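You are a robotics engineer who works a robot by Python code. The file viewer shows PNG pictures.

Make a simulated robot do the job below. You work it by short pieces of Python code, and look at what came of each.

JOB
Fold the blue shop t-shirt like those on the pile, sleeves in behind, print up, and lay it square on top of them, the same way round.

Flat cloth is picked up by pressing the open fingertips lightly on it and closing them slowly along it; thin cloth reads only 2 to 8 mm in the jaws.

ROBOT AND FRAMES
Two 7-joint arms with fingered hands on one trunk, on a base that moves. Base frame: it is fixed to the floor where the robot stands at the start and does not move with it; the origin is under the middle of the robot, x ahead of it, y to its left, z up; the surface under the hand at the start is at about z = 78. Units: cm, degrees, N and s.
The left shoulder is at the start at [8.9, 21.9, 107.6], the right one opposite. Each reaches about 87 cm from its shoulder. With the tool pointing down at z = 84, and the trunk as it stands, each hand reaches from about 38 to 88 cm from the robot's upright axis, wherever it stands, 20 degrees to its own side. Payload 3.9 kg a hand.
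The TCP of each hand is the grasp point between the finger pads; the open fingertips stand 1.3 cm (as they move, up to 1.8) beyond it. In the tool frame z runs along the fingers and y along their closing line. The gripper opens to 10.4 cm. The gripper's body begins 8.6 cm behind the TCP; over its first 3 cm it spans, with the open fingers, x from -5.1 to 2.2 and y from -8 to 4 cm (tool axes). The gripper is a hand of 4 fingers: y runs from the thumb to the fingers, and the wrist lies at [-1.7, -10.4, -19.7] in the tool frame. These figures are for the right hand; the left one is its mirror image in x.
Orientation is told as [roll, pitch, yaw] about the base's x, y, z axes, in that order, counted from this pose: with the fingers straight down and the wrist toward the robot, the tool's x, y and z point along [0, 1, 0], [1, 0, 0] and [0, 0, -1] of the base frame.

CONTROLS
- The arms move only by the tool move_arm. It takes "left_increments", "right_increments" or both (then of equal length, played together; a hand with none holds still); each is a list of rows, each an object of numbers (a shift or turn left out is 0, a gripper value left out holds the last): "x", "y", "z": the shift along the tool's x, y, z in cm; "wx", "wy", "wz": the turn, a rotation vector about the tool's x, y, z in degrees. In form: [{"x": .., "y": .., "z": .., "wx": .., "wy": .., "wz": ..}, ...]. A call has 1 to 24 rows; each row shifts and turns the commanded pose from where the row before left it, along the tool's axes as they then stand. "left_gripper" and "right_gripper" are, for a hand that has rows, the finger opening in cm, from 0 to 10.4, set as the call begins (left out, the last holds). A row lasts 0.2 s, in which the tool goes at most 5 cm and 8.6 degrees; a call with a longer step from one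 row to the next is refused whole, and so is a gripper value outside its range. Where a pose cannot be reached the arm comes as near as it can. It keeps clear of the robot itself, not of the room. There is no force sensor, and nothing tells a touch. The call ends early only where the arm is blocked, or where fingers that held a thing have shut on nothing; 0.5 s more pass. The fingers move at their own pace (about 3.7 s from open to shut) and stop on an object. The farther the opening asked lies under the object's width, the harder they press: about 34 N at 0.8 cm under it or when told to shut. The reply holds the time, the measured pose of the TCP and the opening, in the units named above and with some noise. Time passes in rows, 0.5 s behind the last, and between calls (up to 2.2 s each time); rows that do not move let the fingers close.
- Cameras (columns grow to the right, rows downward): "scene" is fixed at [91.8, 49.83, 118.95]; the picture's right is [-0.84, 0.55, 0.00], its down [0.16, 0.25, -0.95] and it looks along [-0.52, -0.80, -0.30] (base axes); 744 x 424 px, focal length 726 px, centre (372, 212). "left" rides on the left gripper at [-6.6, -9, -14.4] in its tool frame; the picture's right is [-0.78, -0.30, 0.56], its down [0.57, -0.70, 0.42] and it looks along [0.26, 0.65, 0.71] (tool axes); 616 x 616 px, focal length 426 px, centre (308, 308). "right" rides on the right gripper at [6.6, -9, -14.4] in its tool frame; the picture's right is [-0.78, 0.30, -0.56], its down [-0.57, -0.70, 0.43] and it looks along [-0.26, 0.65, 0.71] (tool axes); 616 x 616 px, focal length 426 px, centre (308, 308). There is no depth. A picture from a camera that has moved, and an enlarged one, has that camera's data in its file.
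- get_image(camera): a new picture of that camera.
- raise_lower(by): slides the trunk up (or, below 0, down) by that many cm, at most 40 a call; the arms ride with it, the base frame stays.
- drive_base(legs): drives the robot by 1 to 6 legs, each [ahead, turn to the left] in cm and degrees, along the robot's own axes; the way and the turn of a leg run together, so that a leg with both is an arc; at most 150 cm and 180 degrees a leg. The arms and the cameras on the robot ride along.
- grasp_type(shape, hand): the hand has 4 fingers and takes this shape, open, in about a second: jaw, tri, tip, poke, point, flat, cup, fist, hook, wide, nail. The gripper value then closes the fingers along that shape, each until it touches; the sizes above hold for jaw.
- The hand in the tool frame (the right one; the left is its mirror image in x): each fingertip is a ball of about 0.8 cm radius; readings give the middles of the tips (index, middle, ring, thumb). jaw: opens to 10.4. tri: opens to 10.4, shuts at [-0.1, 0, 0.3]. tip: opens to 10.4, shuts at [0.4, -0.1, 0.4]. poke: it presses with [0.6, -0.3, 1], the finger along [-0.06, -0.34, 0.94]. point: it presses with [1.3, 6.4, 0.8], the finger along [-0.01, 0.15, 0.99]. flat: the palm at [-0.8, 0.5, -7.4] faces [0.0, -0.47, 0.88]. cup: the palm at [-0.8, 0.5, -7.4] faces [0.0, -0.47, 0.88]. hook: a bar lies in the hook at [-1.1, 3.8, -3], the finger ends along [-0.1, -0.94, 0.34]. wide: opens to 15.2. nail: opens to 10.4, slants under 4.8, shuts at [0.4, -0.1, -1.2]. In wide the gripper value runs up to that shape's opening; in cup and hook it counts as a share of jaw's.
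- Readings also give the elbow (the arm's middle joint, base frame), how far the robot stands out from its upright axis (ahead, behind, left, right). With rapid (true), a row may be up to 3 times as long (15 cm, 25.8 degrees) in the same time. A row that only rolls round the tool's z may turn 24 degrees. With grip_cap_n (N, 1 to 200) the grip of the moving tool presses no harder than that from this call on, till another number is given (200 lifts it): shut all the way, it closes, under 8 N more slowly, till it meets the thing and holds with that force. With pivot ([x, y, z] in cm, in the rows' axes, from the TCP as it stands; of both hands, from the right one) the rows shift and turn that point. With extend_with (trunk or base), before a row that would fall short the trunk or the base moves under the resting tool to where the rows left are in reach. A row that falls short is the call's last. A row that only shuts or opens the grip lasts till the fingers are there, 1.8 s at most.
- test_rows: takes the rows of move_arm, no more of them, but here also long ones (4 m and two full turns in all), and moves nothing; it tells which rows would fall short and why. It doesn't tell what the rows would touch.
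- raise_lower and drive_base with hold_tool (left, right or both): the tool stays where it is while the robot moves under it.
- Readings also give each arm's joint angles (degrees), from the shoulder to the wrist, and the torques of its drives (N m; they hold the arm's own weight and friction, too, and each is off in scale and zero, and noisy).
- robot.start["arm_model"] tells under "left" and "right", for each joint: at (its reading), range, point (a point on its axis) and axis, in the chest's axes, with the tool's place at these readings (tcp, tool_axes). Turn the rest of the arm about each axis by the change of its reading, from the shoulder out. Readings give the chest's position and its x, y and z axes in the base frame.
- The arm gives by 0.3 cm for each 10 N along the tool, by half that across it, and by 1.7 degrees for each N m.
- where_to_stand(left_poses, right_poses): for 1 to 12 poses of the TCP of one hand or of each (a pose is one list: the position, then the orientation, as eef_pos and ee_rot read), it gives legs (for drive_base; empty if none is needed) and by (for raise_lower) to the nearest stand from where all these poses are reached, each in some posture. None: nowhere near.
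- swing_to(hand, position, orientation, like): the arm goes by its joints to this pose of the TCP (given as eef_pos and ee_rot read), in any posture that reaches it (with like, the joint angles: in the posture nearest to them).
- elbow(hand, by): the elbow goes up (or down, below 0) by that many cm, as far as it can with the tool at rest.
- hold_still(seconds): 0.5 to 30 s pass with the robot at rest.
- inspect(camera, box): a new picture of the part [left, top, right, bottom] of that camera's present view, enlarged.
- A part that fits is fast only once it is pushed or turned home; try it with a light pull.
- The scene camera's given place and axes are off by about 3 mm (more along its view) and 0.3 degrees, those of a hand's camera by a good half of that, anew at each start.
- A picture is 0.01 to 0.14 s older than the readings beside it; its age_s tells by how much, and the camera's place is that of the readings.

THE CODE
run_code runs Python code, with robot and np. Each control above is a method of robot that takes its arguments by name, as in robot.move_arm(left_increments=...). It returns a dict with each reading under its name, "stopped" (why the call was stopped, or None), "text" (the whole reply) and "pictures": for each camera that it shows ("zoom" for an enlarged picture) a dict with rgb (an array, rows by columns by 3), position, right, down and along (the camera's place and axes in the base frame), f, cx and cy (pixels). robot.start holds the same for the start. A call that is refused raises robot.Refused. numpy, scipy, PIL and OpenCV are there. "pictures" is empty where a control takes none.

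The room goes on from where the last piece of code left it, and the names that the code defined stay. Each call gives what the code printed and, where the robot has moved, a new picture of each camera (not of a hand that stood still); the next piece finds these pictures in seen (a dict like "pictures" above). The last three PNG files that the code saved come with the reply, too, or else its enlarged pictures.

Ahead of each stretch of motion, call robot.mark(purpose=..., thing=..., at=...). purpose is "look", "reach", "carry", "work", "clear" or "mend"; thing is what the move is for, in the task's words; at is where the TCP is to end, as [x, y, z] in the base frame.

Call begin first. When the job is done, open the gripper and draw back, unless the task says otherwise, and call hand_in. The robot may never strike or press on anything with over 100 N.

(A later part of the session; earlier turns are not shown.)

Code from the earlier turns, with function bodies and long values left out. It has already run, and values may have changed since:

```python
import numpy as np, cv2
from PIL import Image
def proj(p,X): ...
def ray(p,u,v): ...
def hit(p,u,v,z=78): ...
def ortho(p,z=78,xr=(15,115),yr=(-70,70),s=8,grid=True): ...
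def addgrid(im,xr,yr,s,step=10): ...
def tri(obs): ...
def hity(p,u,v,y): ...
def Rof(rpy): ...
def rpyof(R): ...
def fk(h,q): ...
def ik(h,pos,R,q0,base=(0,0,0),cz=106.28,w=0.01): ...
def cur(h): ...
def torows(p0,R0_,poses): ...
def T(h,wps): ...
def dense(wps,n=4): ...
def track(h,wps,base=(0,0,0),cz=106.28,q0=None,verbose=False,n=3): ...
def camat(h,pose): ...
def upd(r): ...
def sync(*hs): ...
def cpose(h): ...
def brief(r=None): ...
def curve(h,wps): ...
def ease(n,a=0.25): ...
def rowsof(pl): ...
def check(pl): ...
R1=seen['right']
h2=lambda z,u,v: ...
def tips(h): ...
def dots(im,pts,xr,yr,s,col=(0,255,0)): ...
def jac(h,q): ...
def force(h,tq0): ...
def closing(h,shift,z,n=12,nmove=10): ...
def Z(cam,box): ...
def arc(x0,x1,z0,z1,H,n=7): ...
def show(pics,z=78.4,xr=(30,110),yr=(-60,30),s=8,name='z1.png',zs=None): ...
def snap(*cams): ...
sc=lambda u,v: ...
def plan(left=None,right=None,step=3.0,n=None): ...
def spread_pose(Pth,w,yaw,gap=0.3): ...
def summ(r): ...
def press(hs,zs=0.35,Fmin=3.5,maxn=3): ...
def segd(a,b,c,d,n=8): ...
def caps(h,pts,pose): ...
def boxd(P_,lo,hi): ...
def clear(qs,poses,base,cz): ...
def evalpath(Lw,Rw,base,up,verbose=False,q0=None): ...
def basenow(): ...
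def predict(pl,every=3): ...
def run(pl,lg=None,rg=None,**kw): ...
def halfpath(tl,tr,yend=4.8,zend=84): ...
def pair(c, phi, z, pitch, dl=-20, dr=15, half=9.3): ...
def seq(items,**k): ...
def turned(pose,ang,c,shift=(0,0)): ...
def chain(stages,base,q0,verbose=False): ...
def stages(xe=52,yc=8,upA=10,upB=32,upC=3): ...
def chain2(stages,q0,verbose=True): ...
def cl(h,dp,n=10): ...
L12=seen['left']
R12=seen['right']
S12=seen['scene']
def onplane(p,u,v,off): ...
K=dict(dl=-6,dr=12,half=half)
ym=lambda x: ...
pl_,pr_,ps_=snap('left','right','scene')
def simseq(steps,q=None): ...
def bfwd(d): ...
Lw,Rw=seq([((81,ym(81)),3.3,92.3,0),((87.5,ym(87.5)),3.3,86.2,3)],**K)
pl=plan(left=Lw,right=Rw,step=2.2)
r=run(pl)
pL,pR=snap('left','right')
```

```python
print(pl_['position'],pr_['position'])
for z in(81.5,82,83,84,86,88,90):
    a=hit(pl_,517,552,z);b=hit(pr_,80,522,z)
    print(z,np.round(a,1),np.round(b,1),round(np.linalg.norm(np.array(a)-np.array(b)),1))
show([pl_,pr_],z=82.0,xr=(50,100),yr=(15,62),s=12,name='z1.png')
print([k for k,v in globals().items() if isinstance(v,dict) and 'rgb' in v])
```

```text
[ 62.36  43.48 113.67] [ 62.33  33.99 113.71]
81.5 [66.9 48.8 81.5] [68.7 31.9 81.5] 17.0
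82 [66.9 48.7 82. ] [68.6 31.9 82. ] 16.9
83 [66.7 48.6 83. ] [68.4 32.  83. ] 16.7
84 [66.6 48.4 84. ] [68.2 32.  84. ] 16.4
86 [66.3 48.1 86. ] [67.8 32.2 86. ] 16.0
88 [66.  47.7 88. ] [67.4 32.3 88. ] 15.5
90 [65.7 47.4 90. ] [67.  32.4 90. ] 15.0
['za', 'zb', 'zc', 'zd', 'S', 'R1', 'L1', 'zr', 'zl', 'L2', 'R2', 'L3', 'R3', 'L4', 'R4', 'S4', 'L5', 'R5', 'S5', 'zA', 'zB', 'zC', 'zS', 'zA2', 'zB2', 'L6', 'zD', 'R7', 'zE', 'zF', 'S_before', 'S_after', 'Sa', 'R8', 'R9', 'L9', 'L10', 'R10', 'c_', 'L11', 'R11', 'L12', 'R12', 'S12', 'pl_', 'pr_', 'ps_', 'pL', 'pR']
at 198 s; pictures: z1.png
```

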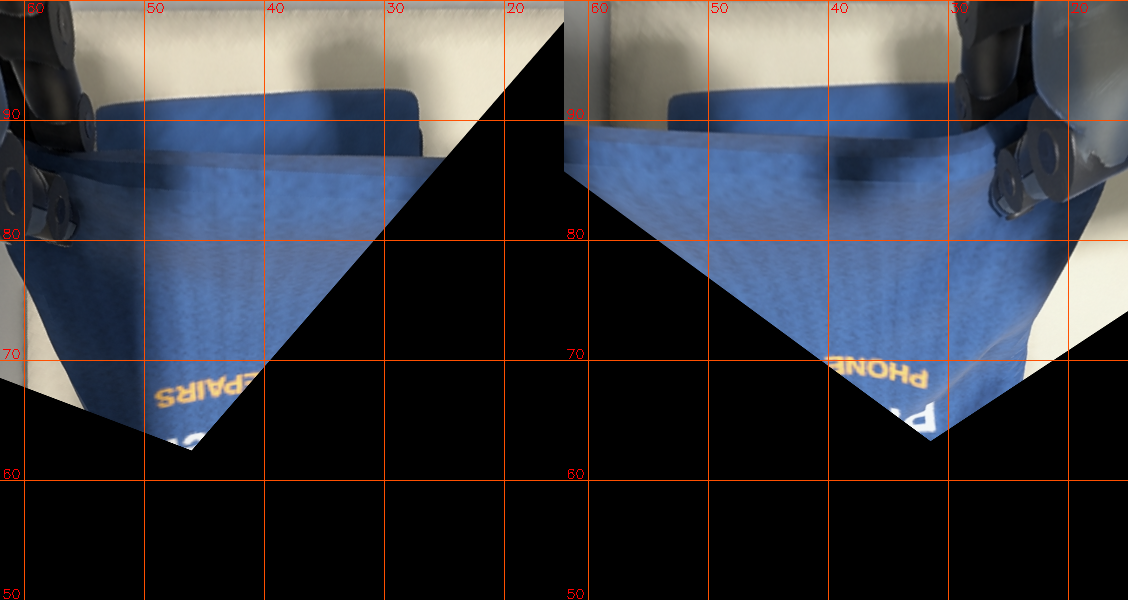

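```python
names=['L9','R9','L10','R10','L11','R11','L12','R12','S12','c_']
ims=[]
for n in names:
    p=globals()[n];im=Image.fromarray(p['rgb']).resize((400,400));ims.append(np.array(im));print(n,p['position'],p['rgb'].shape)
Image.fromarray(np.vstack([np.hstack(ims[:5]),np.hstack(ims[5:])])).save('a.png')
names=['L1','R1','L2','R2','L3','R3','L4','R4','L5','L6']
ims=[]
for n in names:
    p=globals()[n];im=Image.fromarray(p['rgb']).resize((400,400));ims.append(np.array(im));print(n,p['position'],p['rgb'].shape)
Image.fromarray(np.vstack([np.hstack(ims[:5]),np.hstack(ims[5:])])).save('b.png')
```

```text
L9 [ 71.91  -7.55 107.41] (616, 616, 3)
R9 [ 61.1  -33.91 107.43] (616, 616, 3)
L10 [ 65.36 -31.4  107.43] (616, 616, 3)
R10 [ 43.86 -50.25 107.42] (616, 616, 3)
L11 [ 68.82  14.47 104.4 ] (616, 616, 3)
R11 [ 51.4    4.88 100.93] (616, 616, 3)
L12 [ 59.23  10.03 130.69] (616, 616, 3)
R12 [6.0410e+01 5.0000e-02 1.3075e+02] (616, 616, 3)
S12 [ 91.8   49.83 118.95] (424, 744, 3)
c_ [ 91.8   49.83 118.95] (424, 744, 3)
L1 [ 49.79   8.83 138.61] (616, 616, 3)
R1 [ 35.21 -38.14 137.64] (616, 616, 3)
L2 [20.43  2.35 97.07] (616, 616, 3)
R2 [ 32.94 -52.67  96.89] (616, 616, 3)
L3 [ 37.37   0.85 108.68] (616, 616, 3)
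R3 [ 40.21 -49.36 101.14] (616, 616, 3)
L4 [55.14 -0.85 96.55] (616, 616, 3)
R4 [ 47.59 -48.04  96.  ] (616, 616, 3)
L5 [ 52.77  -2.26 114.51] (616, 616, 3)
L6 [ 53.96 -10.66 100.56] (616, 616, 3)
at 198 s; pictures: a.png, b.png
```

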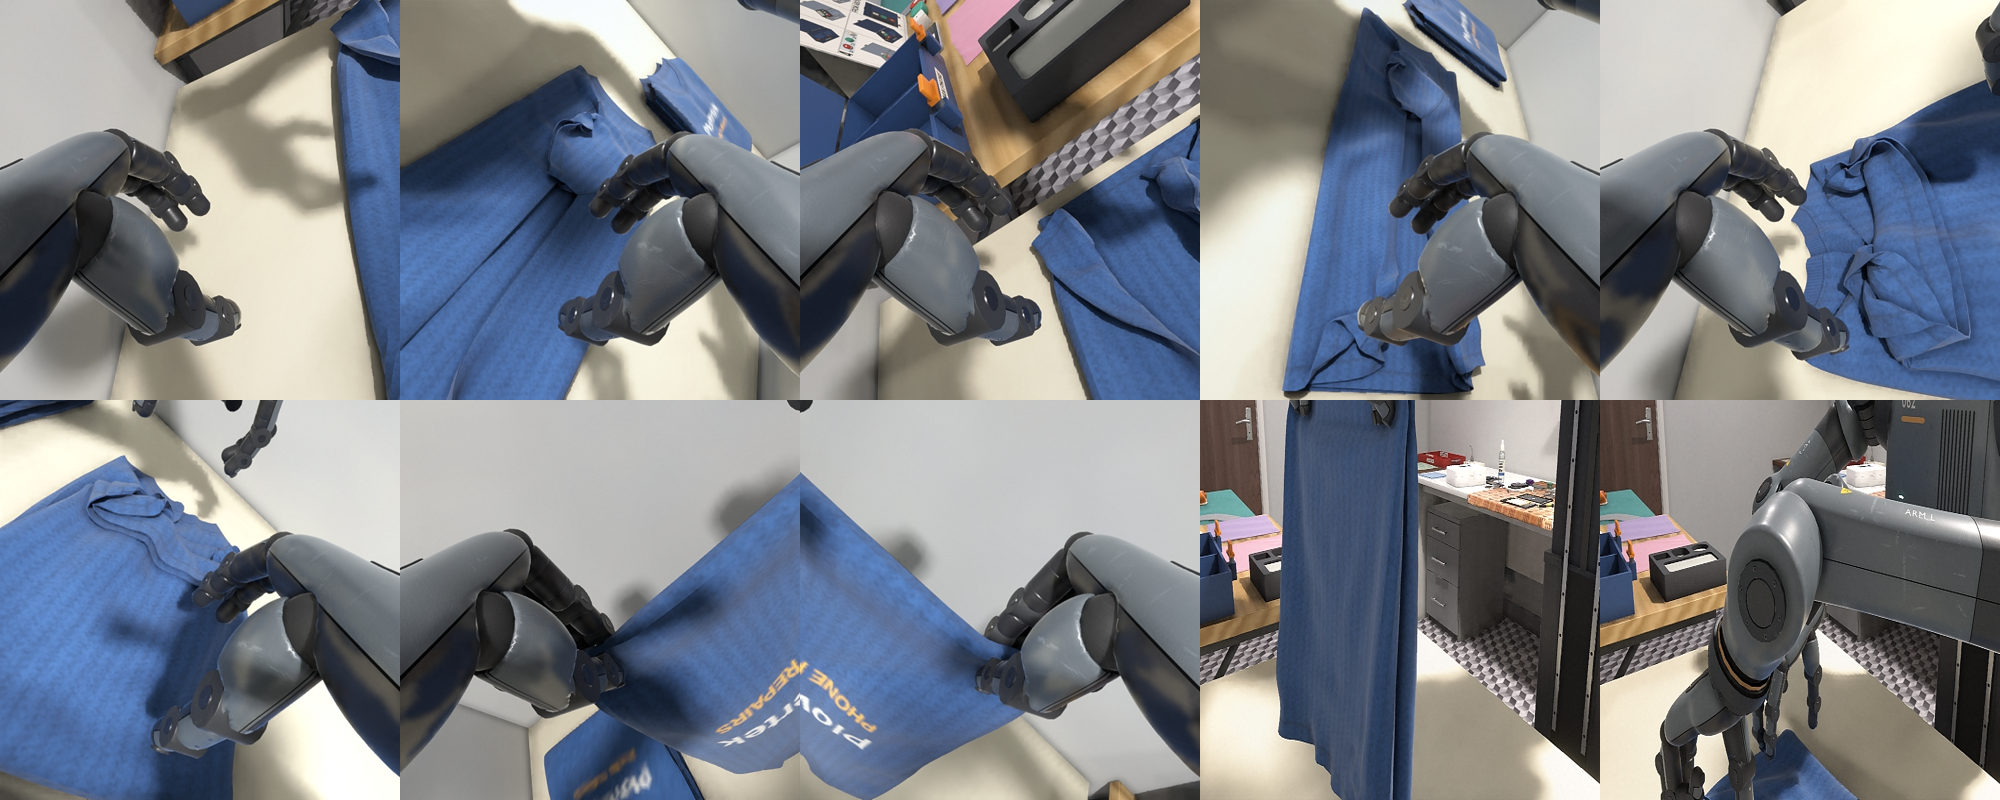

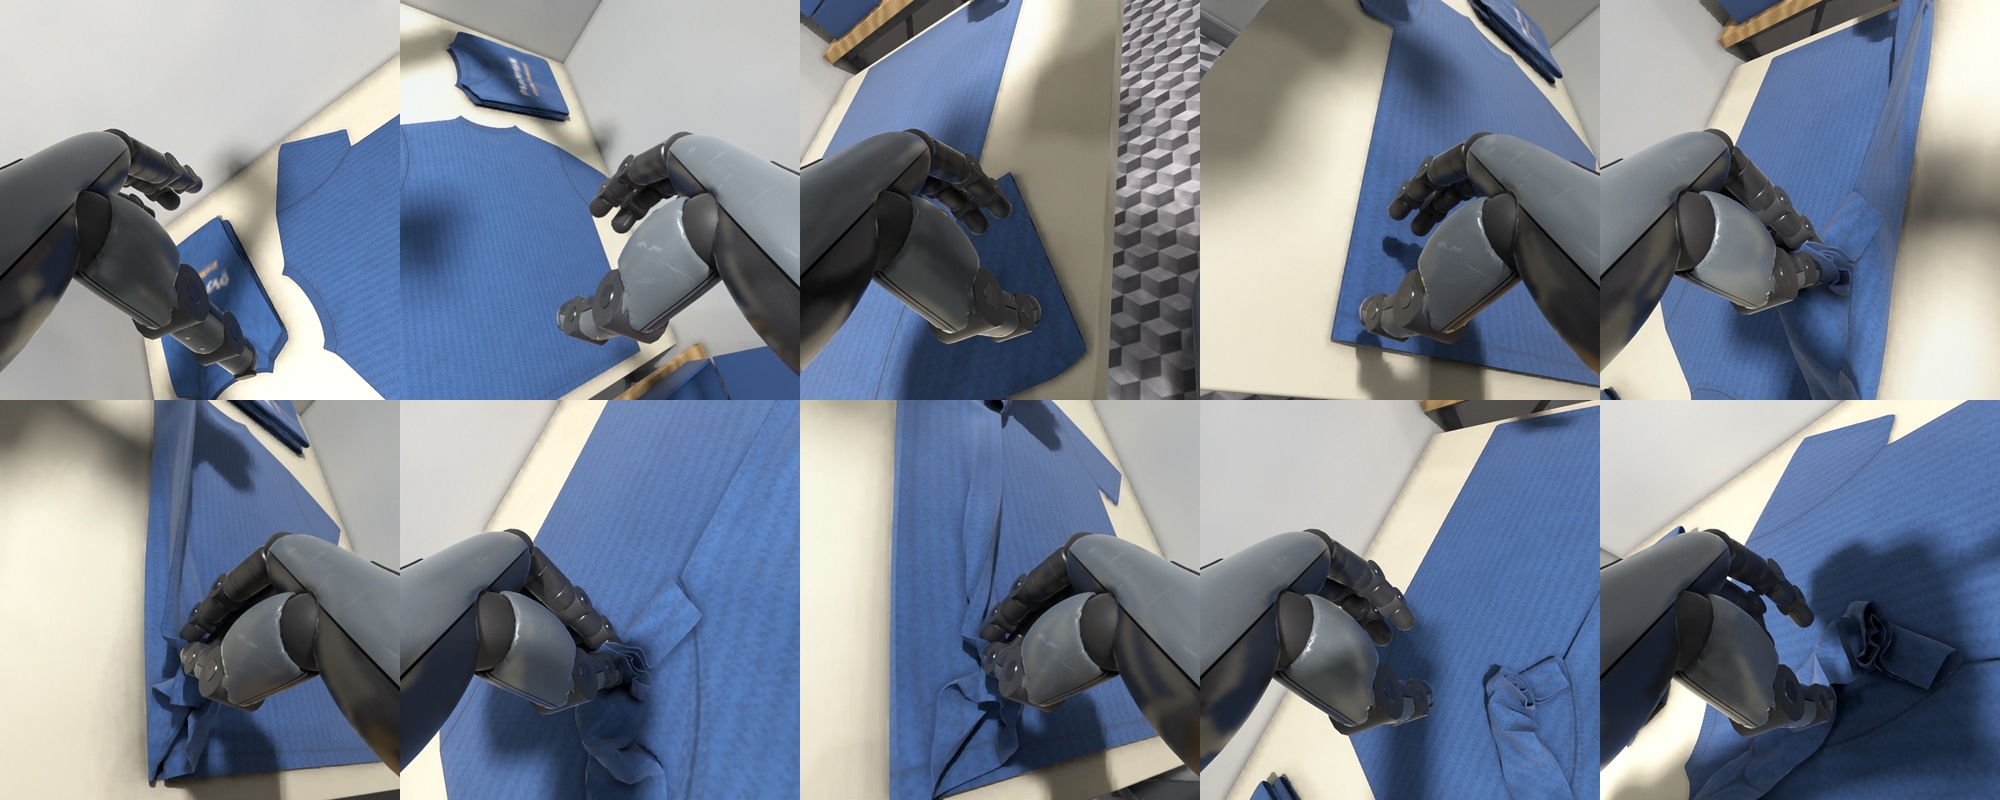

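```python
a=Image.fromarray(L12['rgb'][316:616,316:616]).resize((900,900),Image.LANCZOS)
b=Image.fromarray(R12['rgb'][316:616,0:300]).resize((900,900),Image.LANCZOS)
Image.fromarray(np.hstack([np.array(a),np.array(b)])).save('a.png')
show([L12,R1],z=81.0,xr=(50,100),yr=(15,62),s=12,name='z1.png')
```

```text
at 198 s; pictures: a.png, z1.png
```

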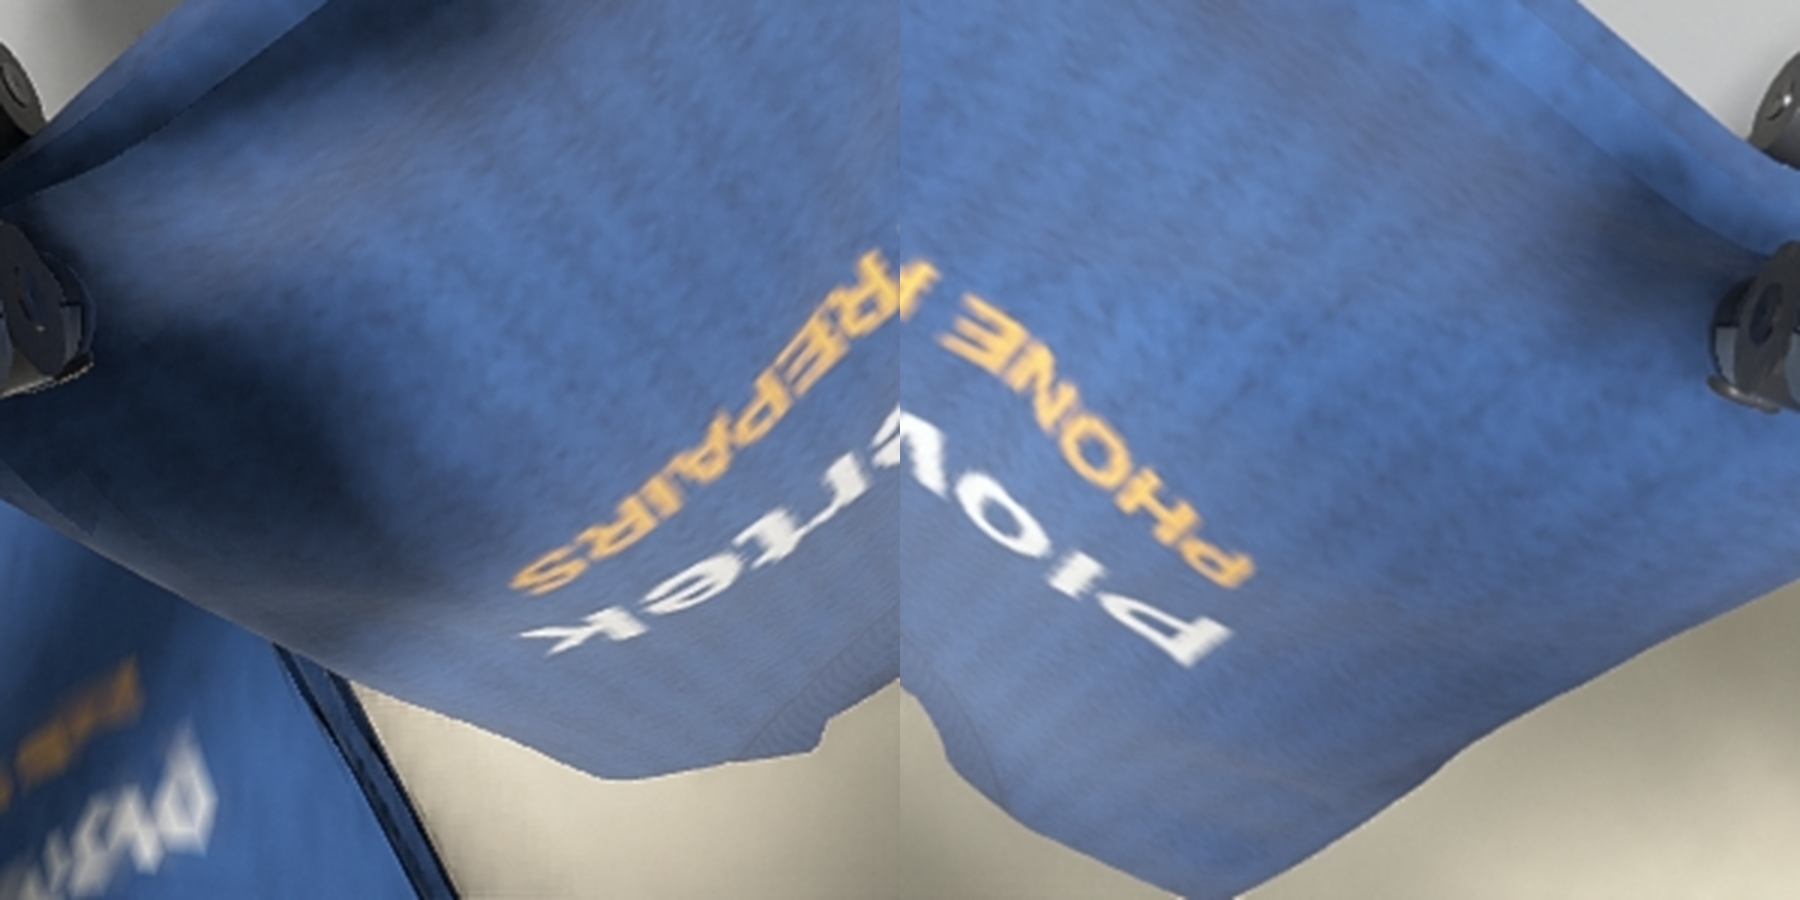

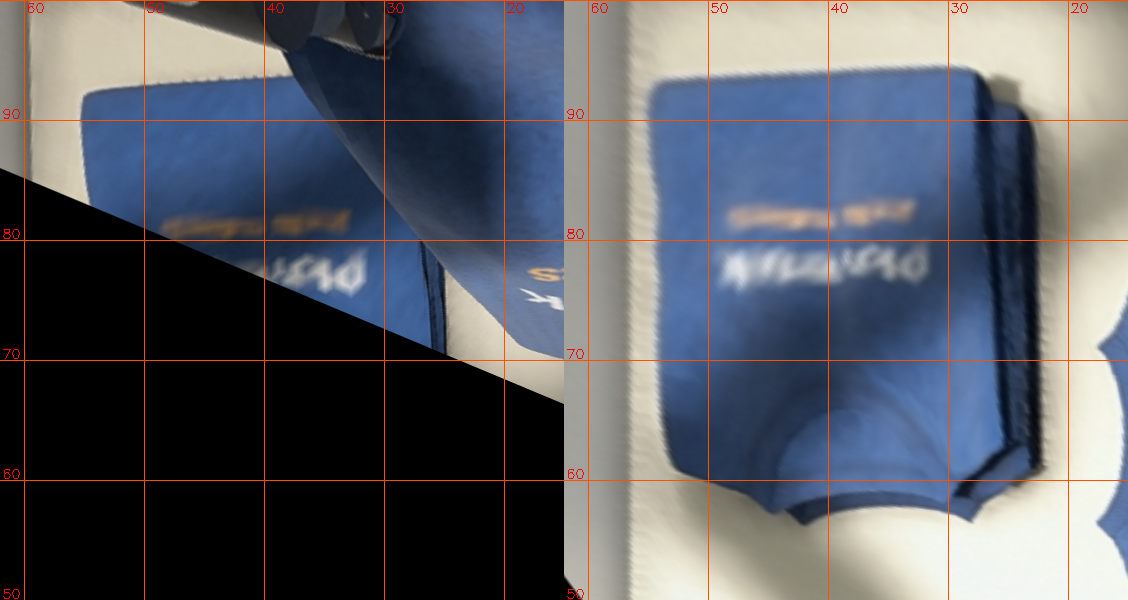

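```python
X,e=tri([(L12,316+875/3,316+250/3),(R12,35/3,316+265/3)]);print(X,e)
print(L12['position'],R12['position'])
# TCP at that time
for p,h,sx in((L12,'left',-1),(R12,'right',1)):
    Rc=np.array([p['right'],p['down'],p['along']]).T
    Rt=np.array([[-0.78,-0.30*(-sx),0.56*(-sx)],[0.57*(-sx),-0.70,0.42],[0.26*(-sx),0.65,0.71]]).T
    Rw_=Rc@np.linalg.inv(Rt)
    print(h,np.array(p['position'])-Rw_@np.array([6.6*sx,-9,-14.4]))
def hitx(p,u,v,x):
    o,d=ray(p,u,v);return o+d*(x-o[0])/d[0]
for nm,p,u,v in(('S',L12,316+520/3,316+585/3),('k',L12,316+540/3,316+640/3),('collarL',L12,316+815/3,316+750/3),('shoulderL',L12,316+610/3,316+778/3),('P',R12,345/3,316+575/3),('Pw',R12,310/3,316+645/3),('collarR',R12,55/3,316+770/3),('shR',R12,310/3,316+900/3)):
    print(nm,np.round(hitx(p,u,v,X[0]),1))
```

```text
[ 69.84945251   5.62368032 106.11275877] [0.18934772544532028, 0.18934772544532621]
[ 59.23  10.03 130.69] [6.0410e+01 5.0000e-02 1.3075e+02]
left [ 71.07848692  15.73916483 117.96210411]
right [ 73.06783227  -3.75945828 118.08827032]
S [ 69.8  14.6 101.4]
k [69.8 15.3 98.2]
collarL [69.8 13.  78.6]
shoulderL [69.8 17.6 86.7]
P [ 69.8  -1.9 105.7]
Pw [ 69.8  -2.5 102.3]
collarR [69.8 -1.1 83.3]
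shR [69.8 -7.9 89.9]
at 198 s; pictures: none, as the robot has not moved
```

```python
im=S12['rgb'].copy()
def drawray(im,p,u,v,col):
    o,d=ray(p,u,v)
    for z in np.arange(76,112,1.0):
        X=o+d*(z-o[2])/d[2];uv=proj(S12,X)
        uv=np.array(uv).ravel()
        cv2.circle(im,(int(uv[0]*2),int(uv[1]*2)),2,col,-1)
        if z%4==0: cv2.putText(im,str(int(z)),(int(uv[0]*2)+4,int(uv[1]*2)+4),0,0.4,col,1)
import cv2
im=cv2.resize(im,None,fx=2,fy=2,interpolation=cv2.INTER_CUBIC)
im=np.vstack([im,np.zeros((150,im.shape[1],3),np.uint8)])
drawray(im,L12,316+815/3,316+750/3,(255,0,0))
drawray(im,L12,316+610/3,316+778/3,(0,255,0))
drawray(im,R12,55/3,316+770/3,(255,255,0))
drawray(im,R12,310/3,316+900/3,(255,0,255))
Image.fromarray(im).save('a.png')
```

```text
Traceback (most recent call last):
  File "code98", line 12, in <module>
    drawray(im,L12,316+815/3,316+750/3,(255,0,0))
    ~~~~~~~^^^^^^^^^^^^^^^^^^^^^^^^^^^^^^^^^^^^^^
  File "code98", line 6, in drawray
    uv=np.array(uv).ravel()
       ~~~~~~~~^^^^
ValueError: setting an array element with a sequence. The requested array has an inhomogeneous shape after 1 dimensions. The detected shape was (2,) + inhomogeneous part.
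at 198 s; pictures: none, as the robot has not moved
```

```python
def pj(p,X):
    d=np.array(X)-np.array(p['position']);zc=d@np.array(p['along'])
    return np.array([p['cx']+p['f']*(d@np.array(p['right']))/zc,p['cy']+p['f']*(d@np.array(p['down']))/zc])
def drawray(im,p,u,v,col):
    o,d=ray(p,u,v)
    for z in np.arange(76,112,1.0):
        X=o+d*(z-o[2])/d[2];uv=pj(S12,X)
        cv2.circle(im,(int(uv[0]*2),int(uv[1]*2)),2,col,-1)
        if z%4==0: cv2.putText(im,str(int(z)),(int(uv[0]*2)+4,int(uv[1]*2)+4),0,0.4,col,1)
im=cv2.resize(S12['rgb'].copy(),None,fx=2,fy=2,interpolation=cv2.INTER_CUBIC)
im=np.vstack([im,np.zeros((150,im.shape[1],3),np.uint8)])
drawray(im,L12,316+815/3,316+750/3,(255,0,0))
drawray(im,L12,316+610/3,316+778/3,(0,255,0))
drawray(im,R12,55/3,316+770/3,(255,255,0))
drawray(im,R12,310/3,316+900/3,(255,0,255))
Image.fromarray(im).save('a.png')
```

```text
at 198 s; pictures: a.png
```

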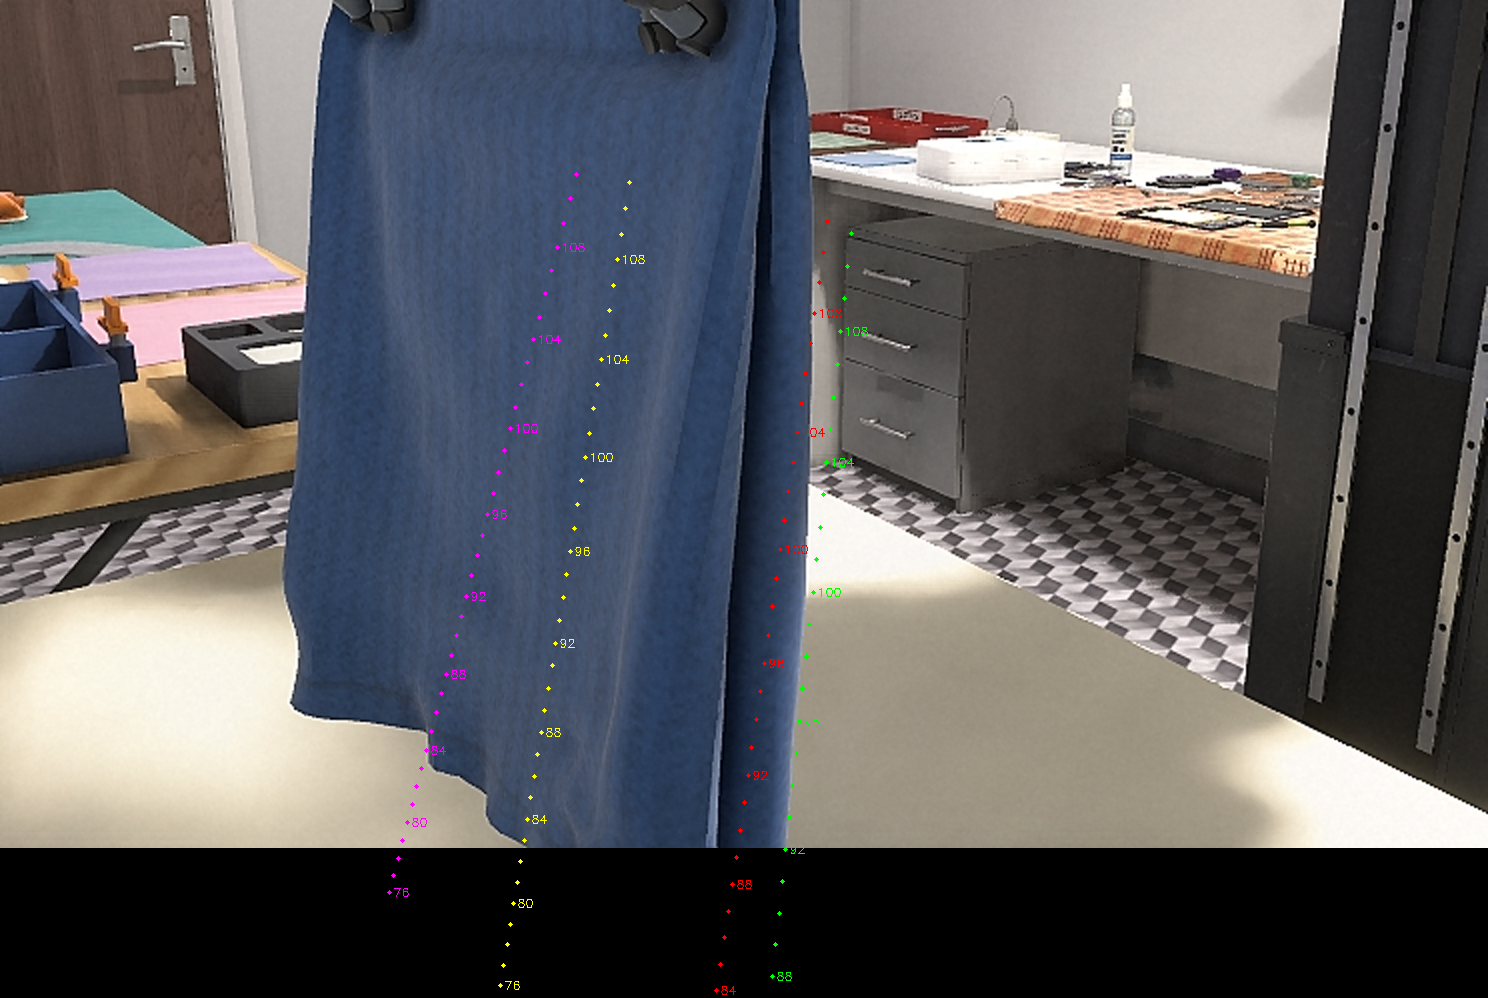

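```python
from copy import deepcopy
Lw,Rw=seq([((90.3,ym(90.3)+0.2),3.3,84.0,5)],**K)
pl=plan(left=Lw,right=Rw,n=4)
predict(pl,2);check(pl)
Image.fromarray(np.hstack([np.array(Image.fromarray(pL['rgb'][250:616,200:616]).resize((832,732),Image.LANCZOS)),np.array(Image.fromarray(pR['rgb'][250:616,0:416]).resize((832,732),Image.LANCZOS))])).save('a.png')
```

```text
1 [0. 0.] clr [ 4.6 24.2  3.9] qL [ 56.  31. -27.  55.  50. -67.  -5.] qR [ 73.  13. -67.  58.  42. -71.  66.] el [ 46.  43. 102.] [ 65.  -4. 106.]
3 [0. 0.] clr [ 4.5 23.8  3.7] qL [ 61.  28. -29.  44.  52. -64.  -8.] qR [ 74.  10. -67.  50.  44. -68.  63.] el [ 48.  42. 104.] [ 64.  -2. 106.]
least clearance (arms, chest, room) [ 4.5 23.8  3.7]
left 4 rows, max step 1.1 0.62
right 4 rows, max step 1.1 0.62
every row is in reach
left fingertips at the last pose, as now bent (base frame): [[90.2, 50.0, 83.4], [90.3, 51.8, 83.6], [90.0, 53.7, 90.4], [88.4, 50.8, 83.7]]
right fingertips at the last pose, as now bent (base frame): [[91.1, 31.9, 83.4], [91.5, 30.2, 83.6], [91.7, 28.3, 90.4], [89.5, 30.6, 83.8]]
at 201 s; pictures: scene, a.png
```

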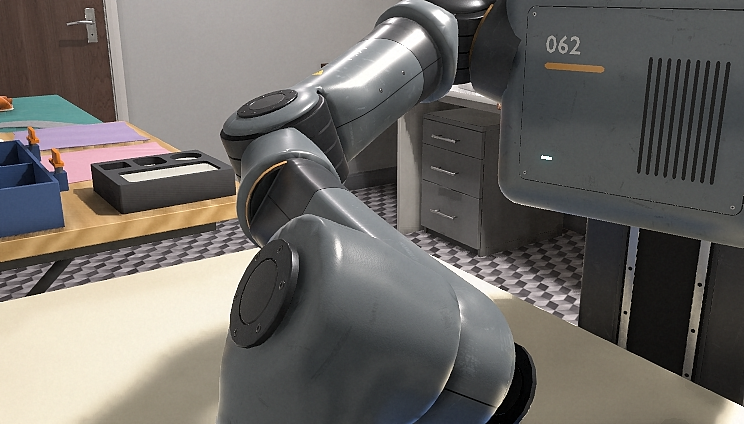

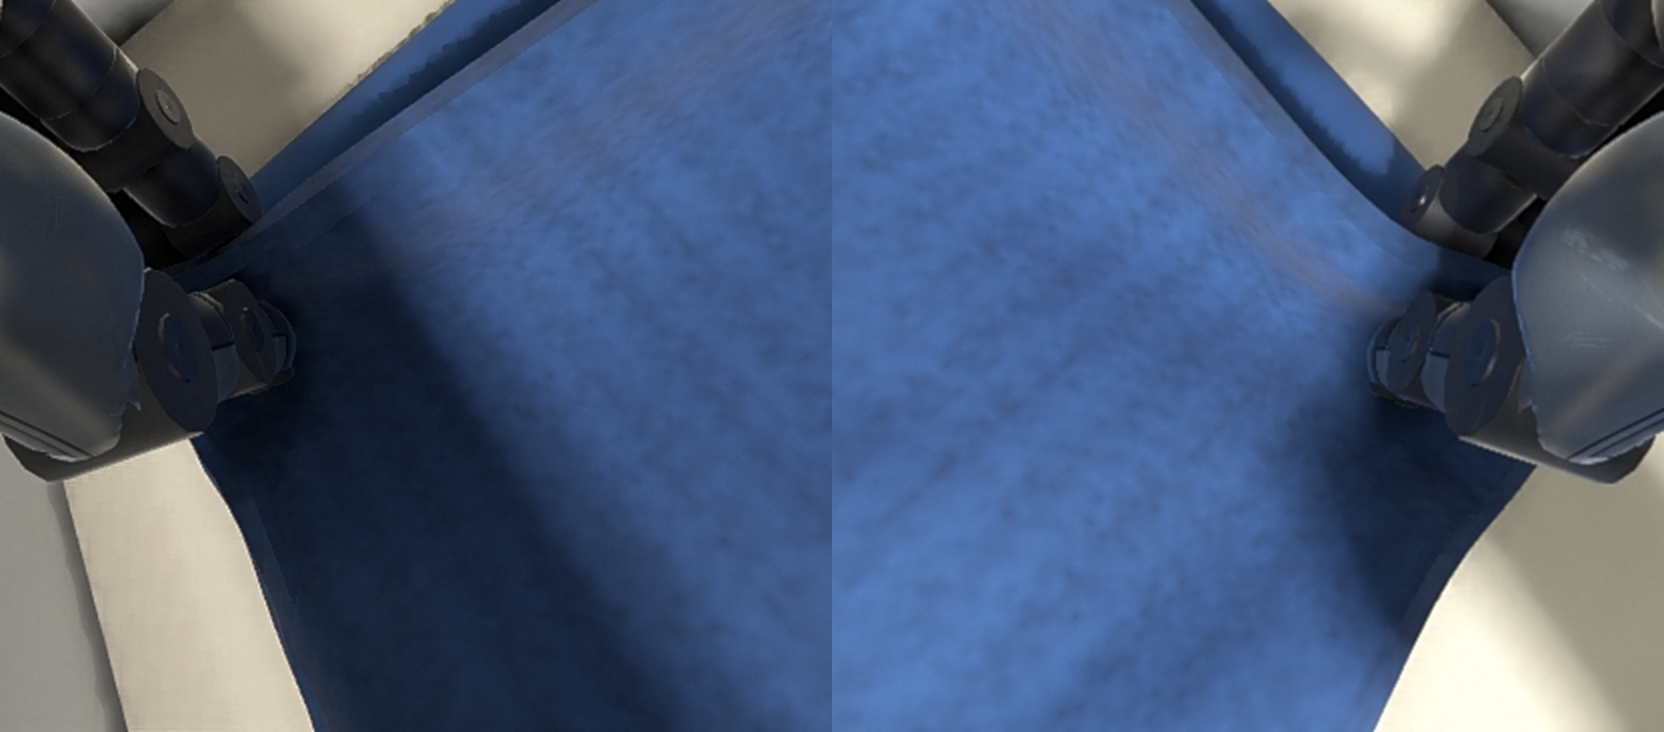

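```python
robot.mark(purpose='carry',thing='blue shop t-shirt',at=[90.3,41.0,84.0])
r=run(pl);brief()
pL2,pR2=snap('left','right')
show([pL2,pR2],z=82.5,xr=(70,105),yr=(15,62),s=16,name='z1.png')
```

```text
t 202.7 stopped None base [23.39, 3.24, 18.4] chest [23.53, 2.85, 112.63]
left [89.57, 50.68, 84.13] [0.1, 4.9, -2.5] w 0.0 q [60.8, 27.6, -28.5, 44.5, 51.1, -63.9, -7.9] tq [18.22, 10.06, 4.37, 4.3, -1.16, 1.02, -0.03] el [47.7, 41.71, 103.58]
right [90.7, 31.19, 84.3] [-0.3, 4.9, 15.3] w 0.0 q [74.3, 9.8, -66.7, 50.1, 43.8, -68.1, 62.5] tq [15.03, 6.07, 4.63, 0.92, -0.92, 0.03, -0.17] el [63.99, -2.21, 105.88]
at 203 s; pictures: scene, right, left, z1.png
```

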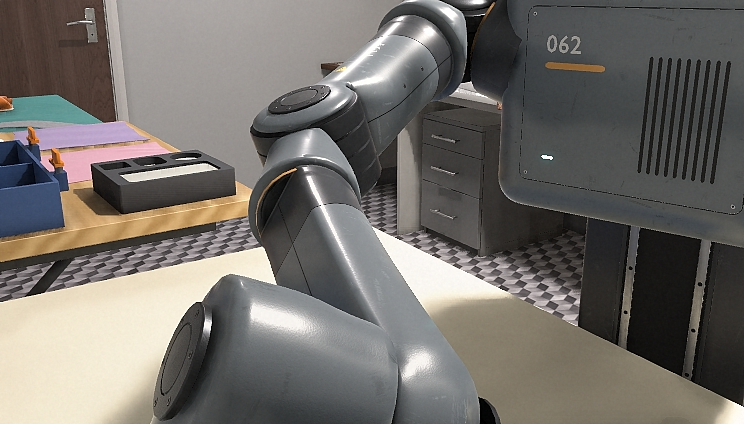

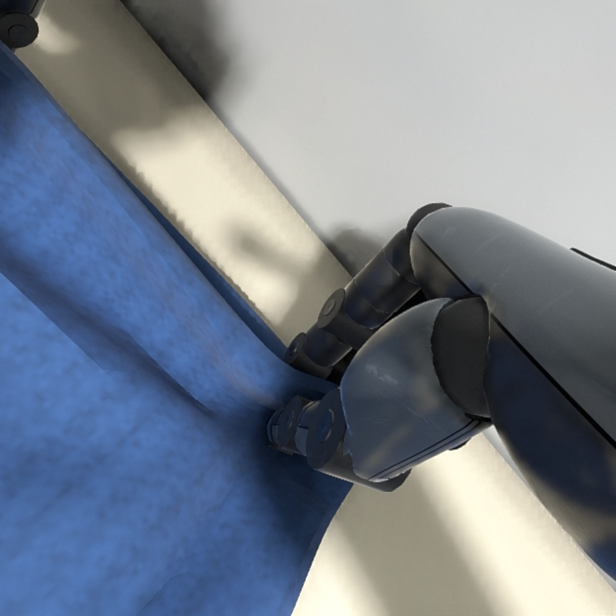

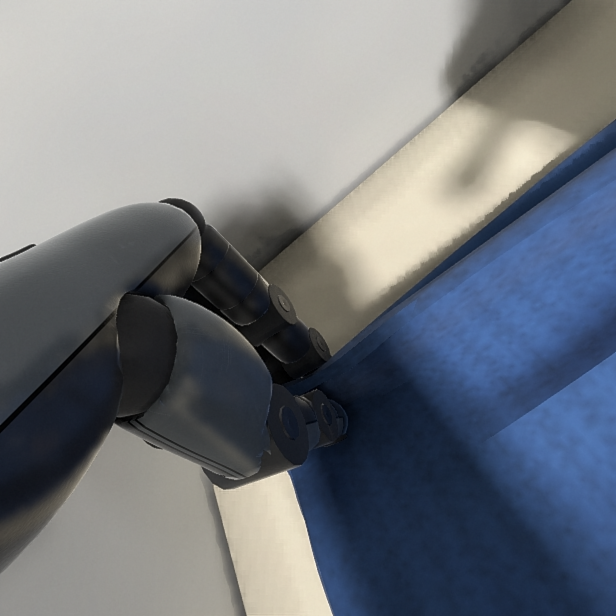

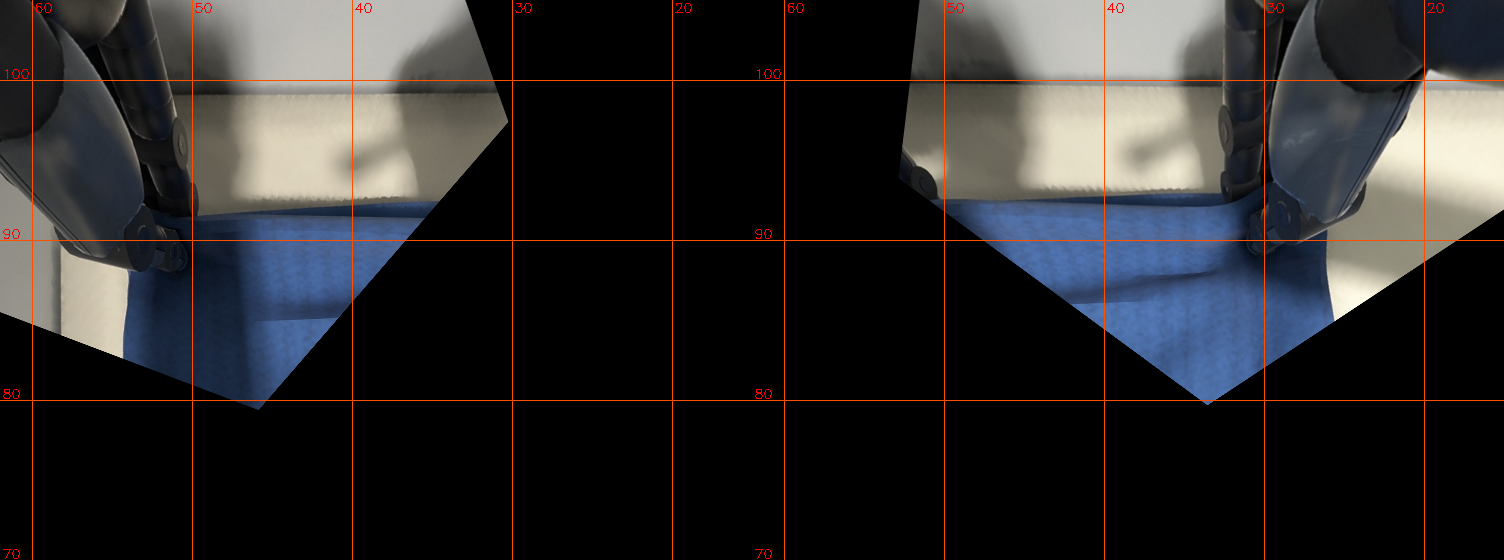

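```python
Lw,Rw=seq([((91.9,ym(91.9)+0.3),3.3,84.8,5)],**K)
pl=plan(left=Lw,right=Rw,n=3)
predict(pl,3)
robot.mark(purpose='carry',thing='blue shop t-shirt',at=[91.9,41.2,84.8])
r=run(pl);brief()
pL3,pR3=snap('left','right')
show([pL3,pR3],z=82.5,xr=(70,105),yr=(15,62),s=16,name='z1.png')
```

```text
2 [0. 0.] clr [ 4.5 23.5  3.5] qL [ 71.  23. -31.  26.  56. -60. -15.] qR [ 77.   6. -67.  41.  47. -65.  58.] el [ 51.  39. 108.] [ 63.  -0. 107.]
least clearance (arms, chest, room) [ 4.5 23.5  3.5]
t 205.1 stopped None base [23.4, 3.24, 18.4] chest [23.66, 2.9, 112.6]
left [91.28, 50.88, 84.77] [0.1, 4.9, -2.5] w 0.0 q [68.5, 24.0, -29.9, 30.7, 54.0, -60.9, -13.0] tq [19.09, 12.11, 3.65, 5.17, -1.25, 0.86, 0.05] el [50.22, 39.4, 106.6]
right [92.43, 31.36, 84.76] [-0.3, 5.0, 15.2] w 0.0 q [76.9, 6.8, -66.4, 42.0, 46.1, -65.6, 58.7] tq [17.72, 5.41, 4.31, 1.48, -0.95, 0.06, -0.19] el [63.32, -0.53, 106.8]
at 206 s; pictures: scene, right, left, z1.png
```

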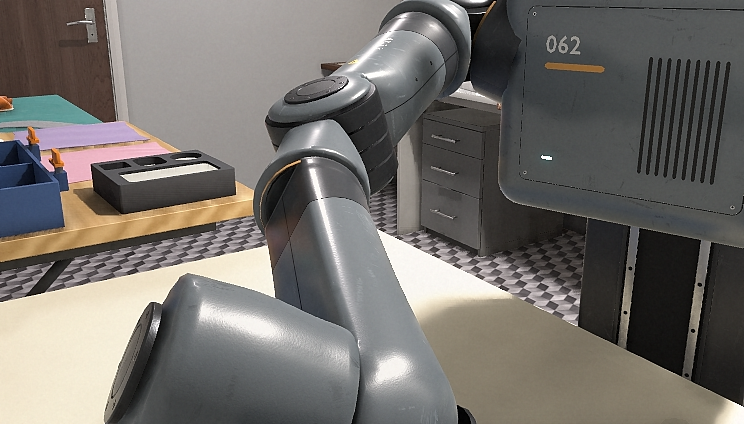

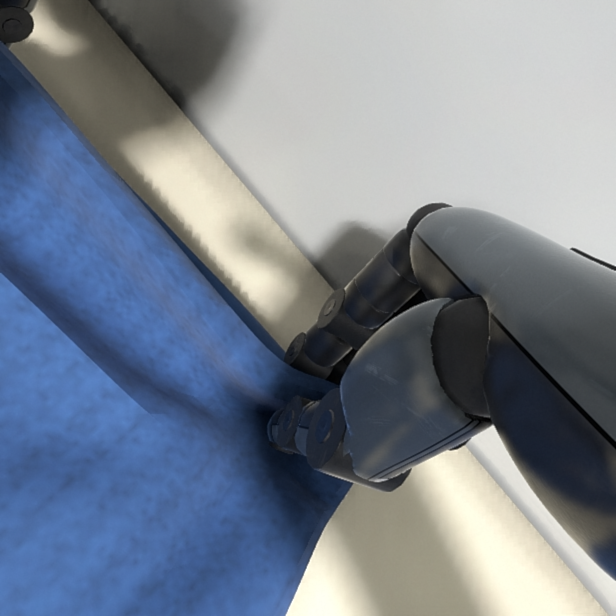

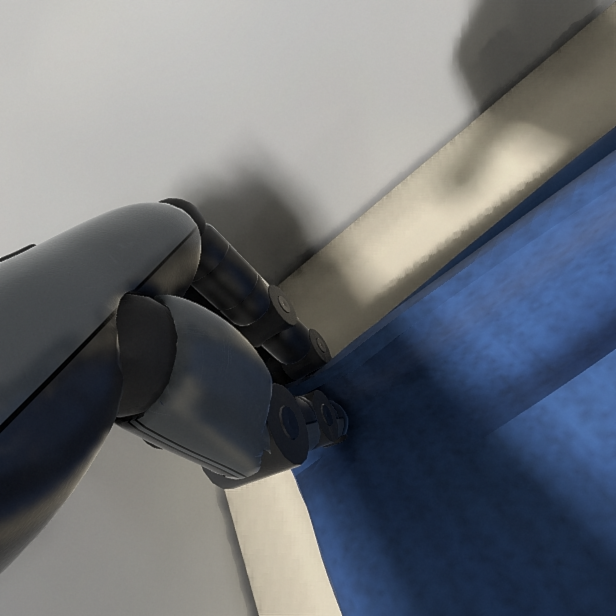

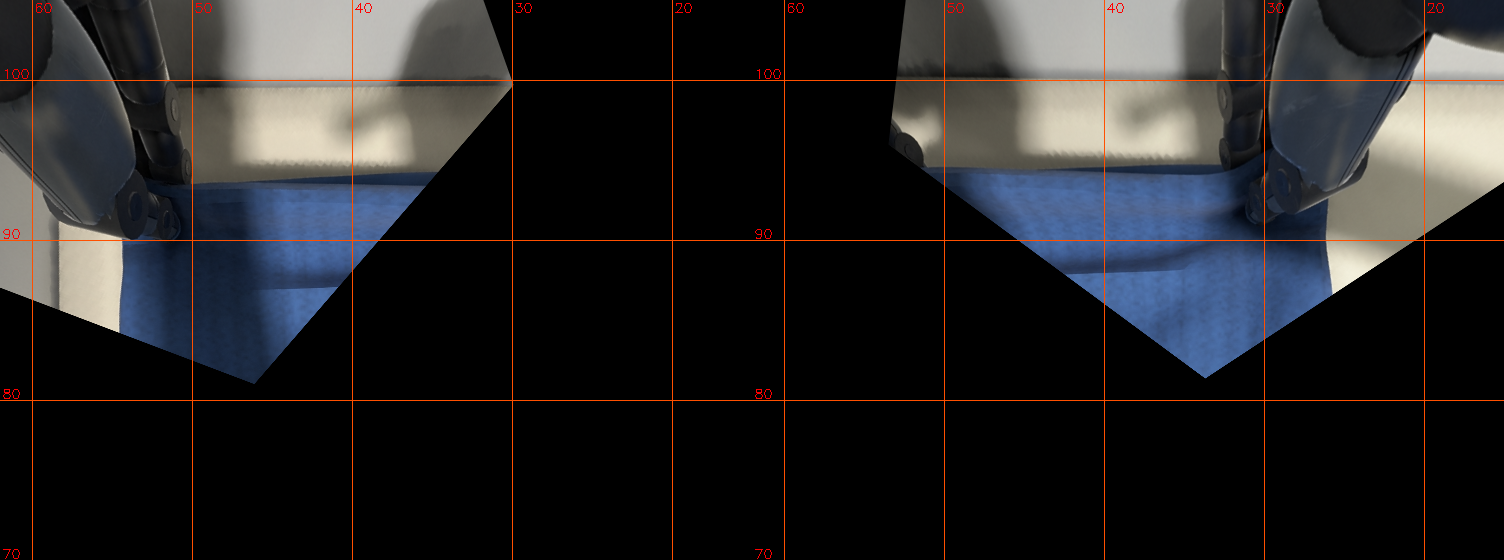

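```python
zl_=robot.inspect(camera='left',box=[376,90,616,330])['pictures']['zoom']
zr_=robot.inspect(camera='right',box=[100,140,340,380])['pictures']['zoom']
def gam(a,g=0.55): return (255*(a/255.)**g).astype(np.uint8)
print(zl_['rgb'].shape)
Image.fromarray(np.hstack([gam(zl_['rgb']),gam(zr_['rgb'])])).save('a.png')
def crop(p,b,s=3): return np.array(Image.fromarray(p['rgb']).crop(b).resize(((b[2]-b[0])*s,(b[3]-b[1])*s),Image.LANCZOS))
Image.fromarray(gam(np.vstack([np.hstack([crop(p,(376,70,616,310),2) for p in(pL,pL2,pL3)]),np.hstack([crop(p,(100,140,340,380),2) for p in(pR,pR2,pR3)])]))).save('b.png')
```

```text
(616, 616, 3)
at 206 s; pictures: a.png, b.png
```

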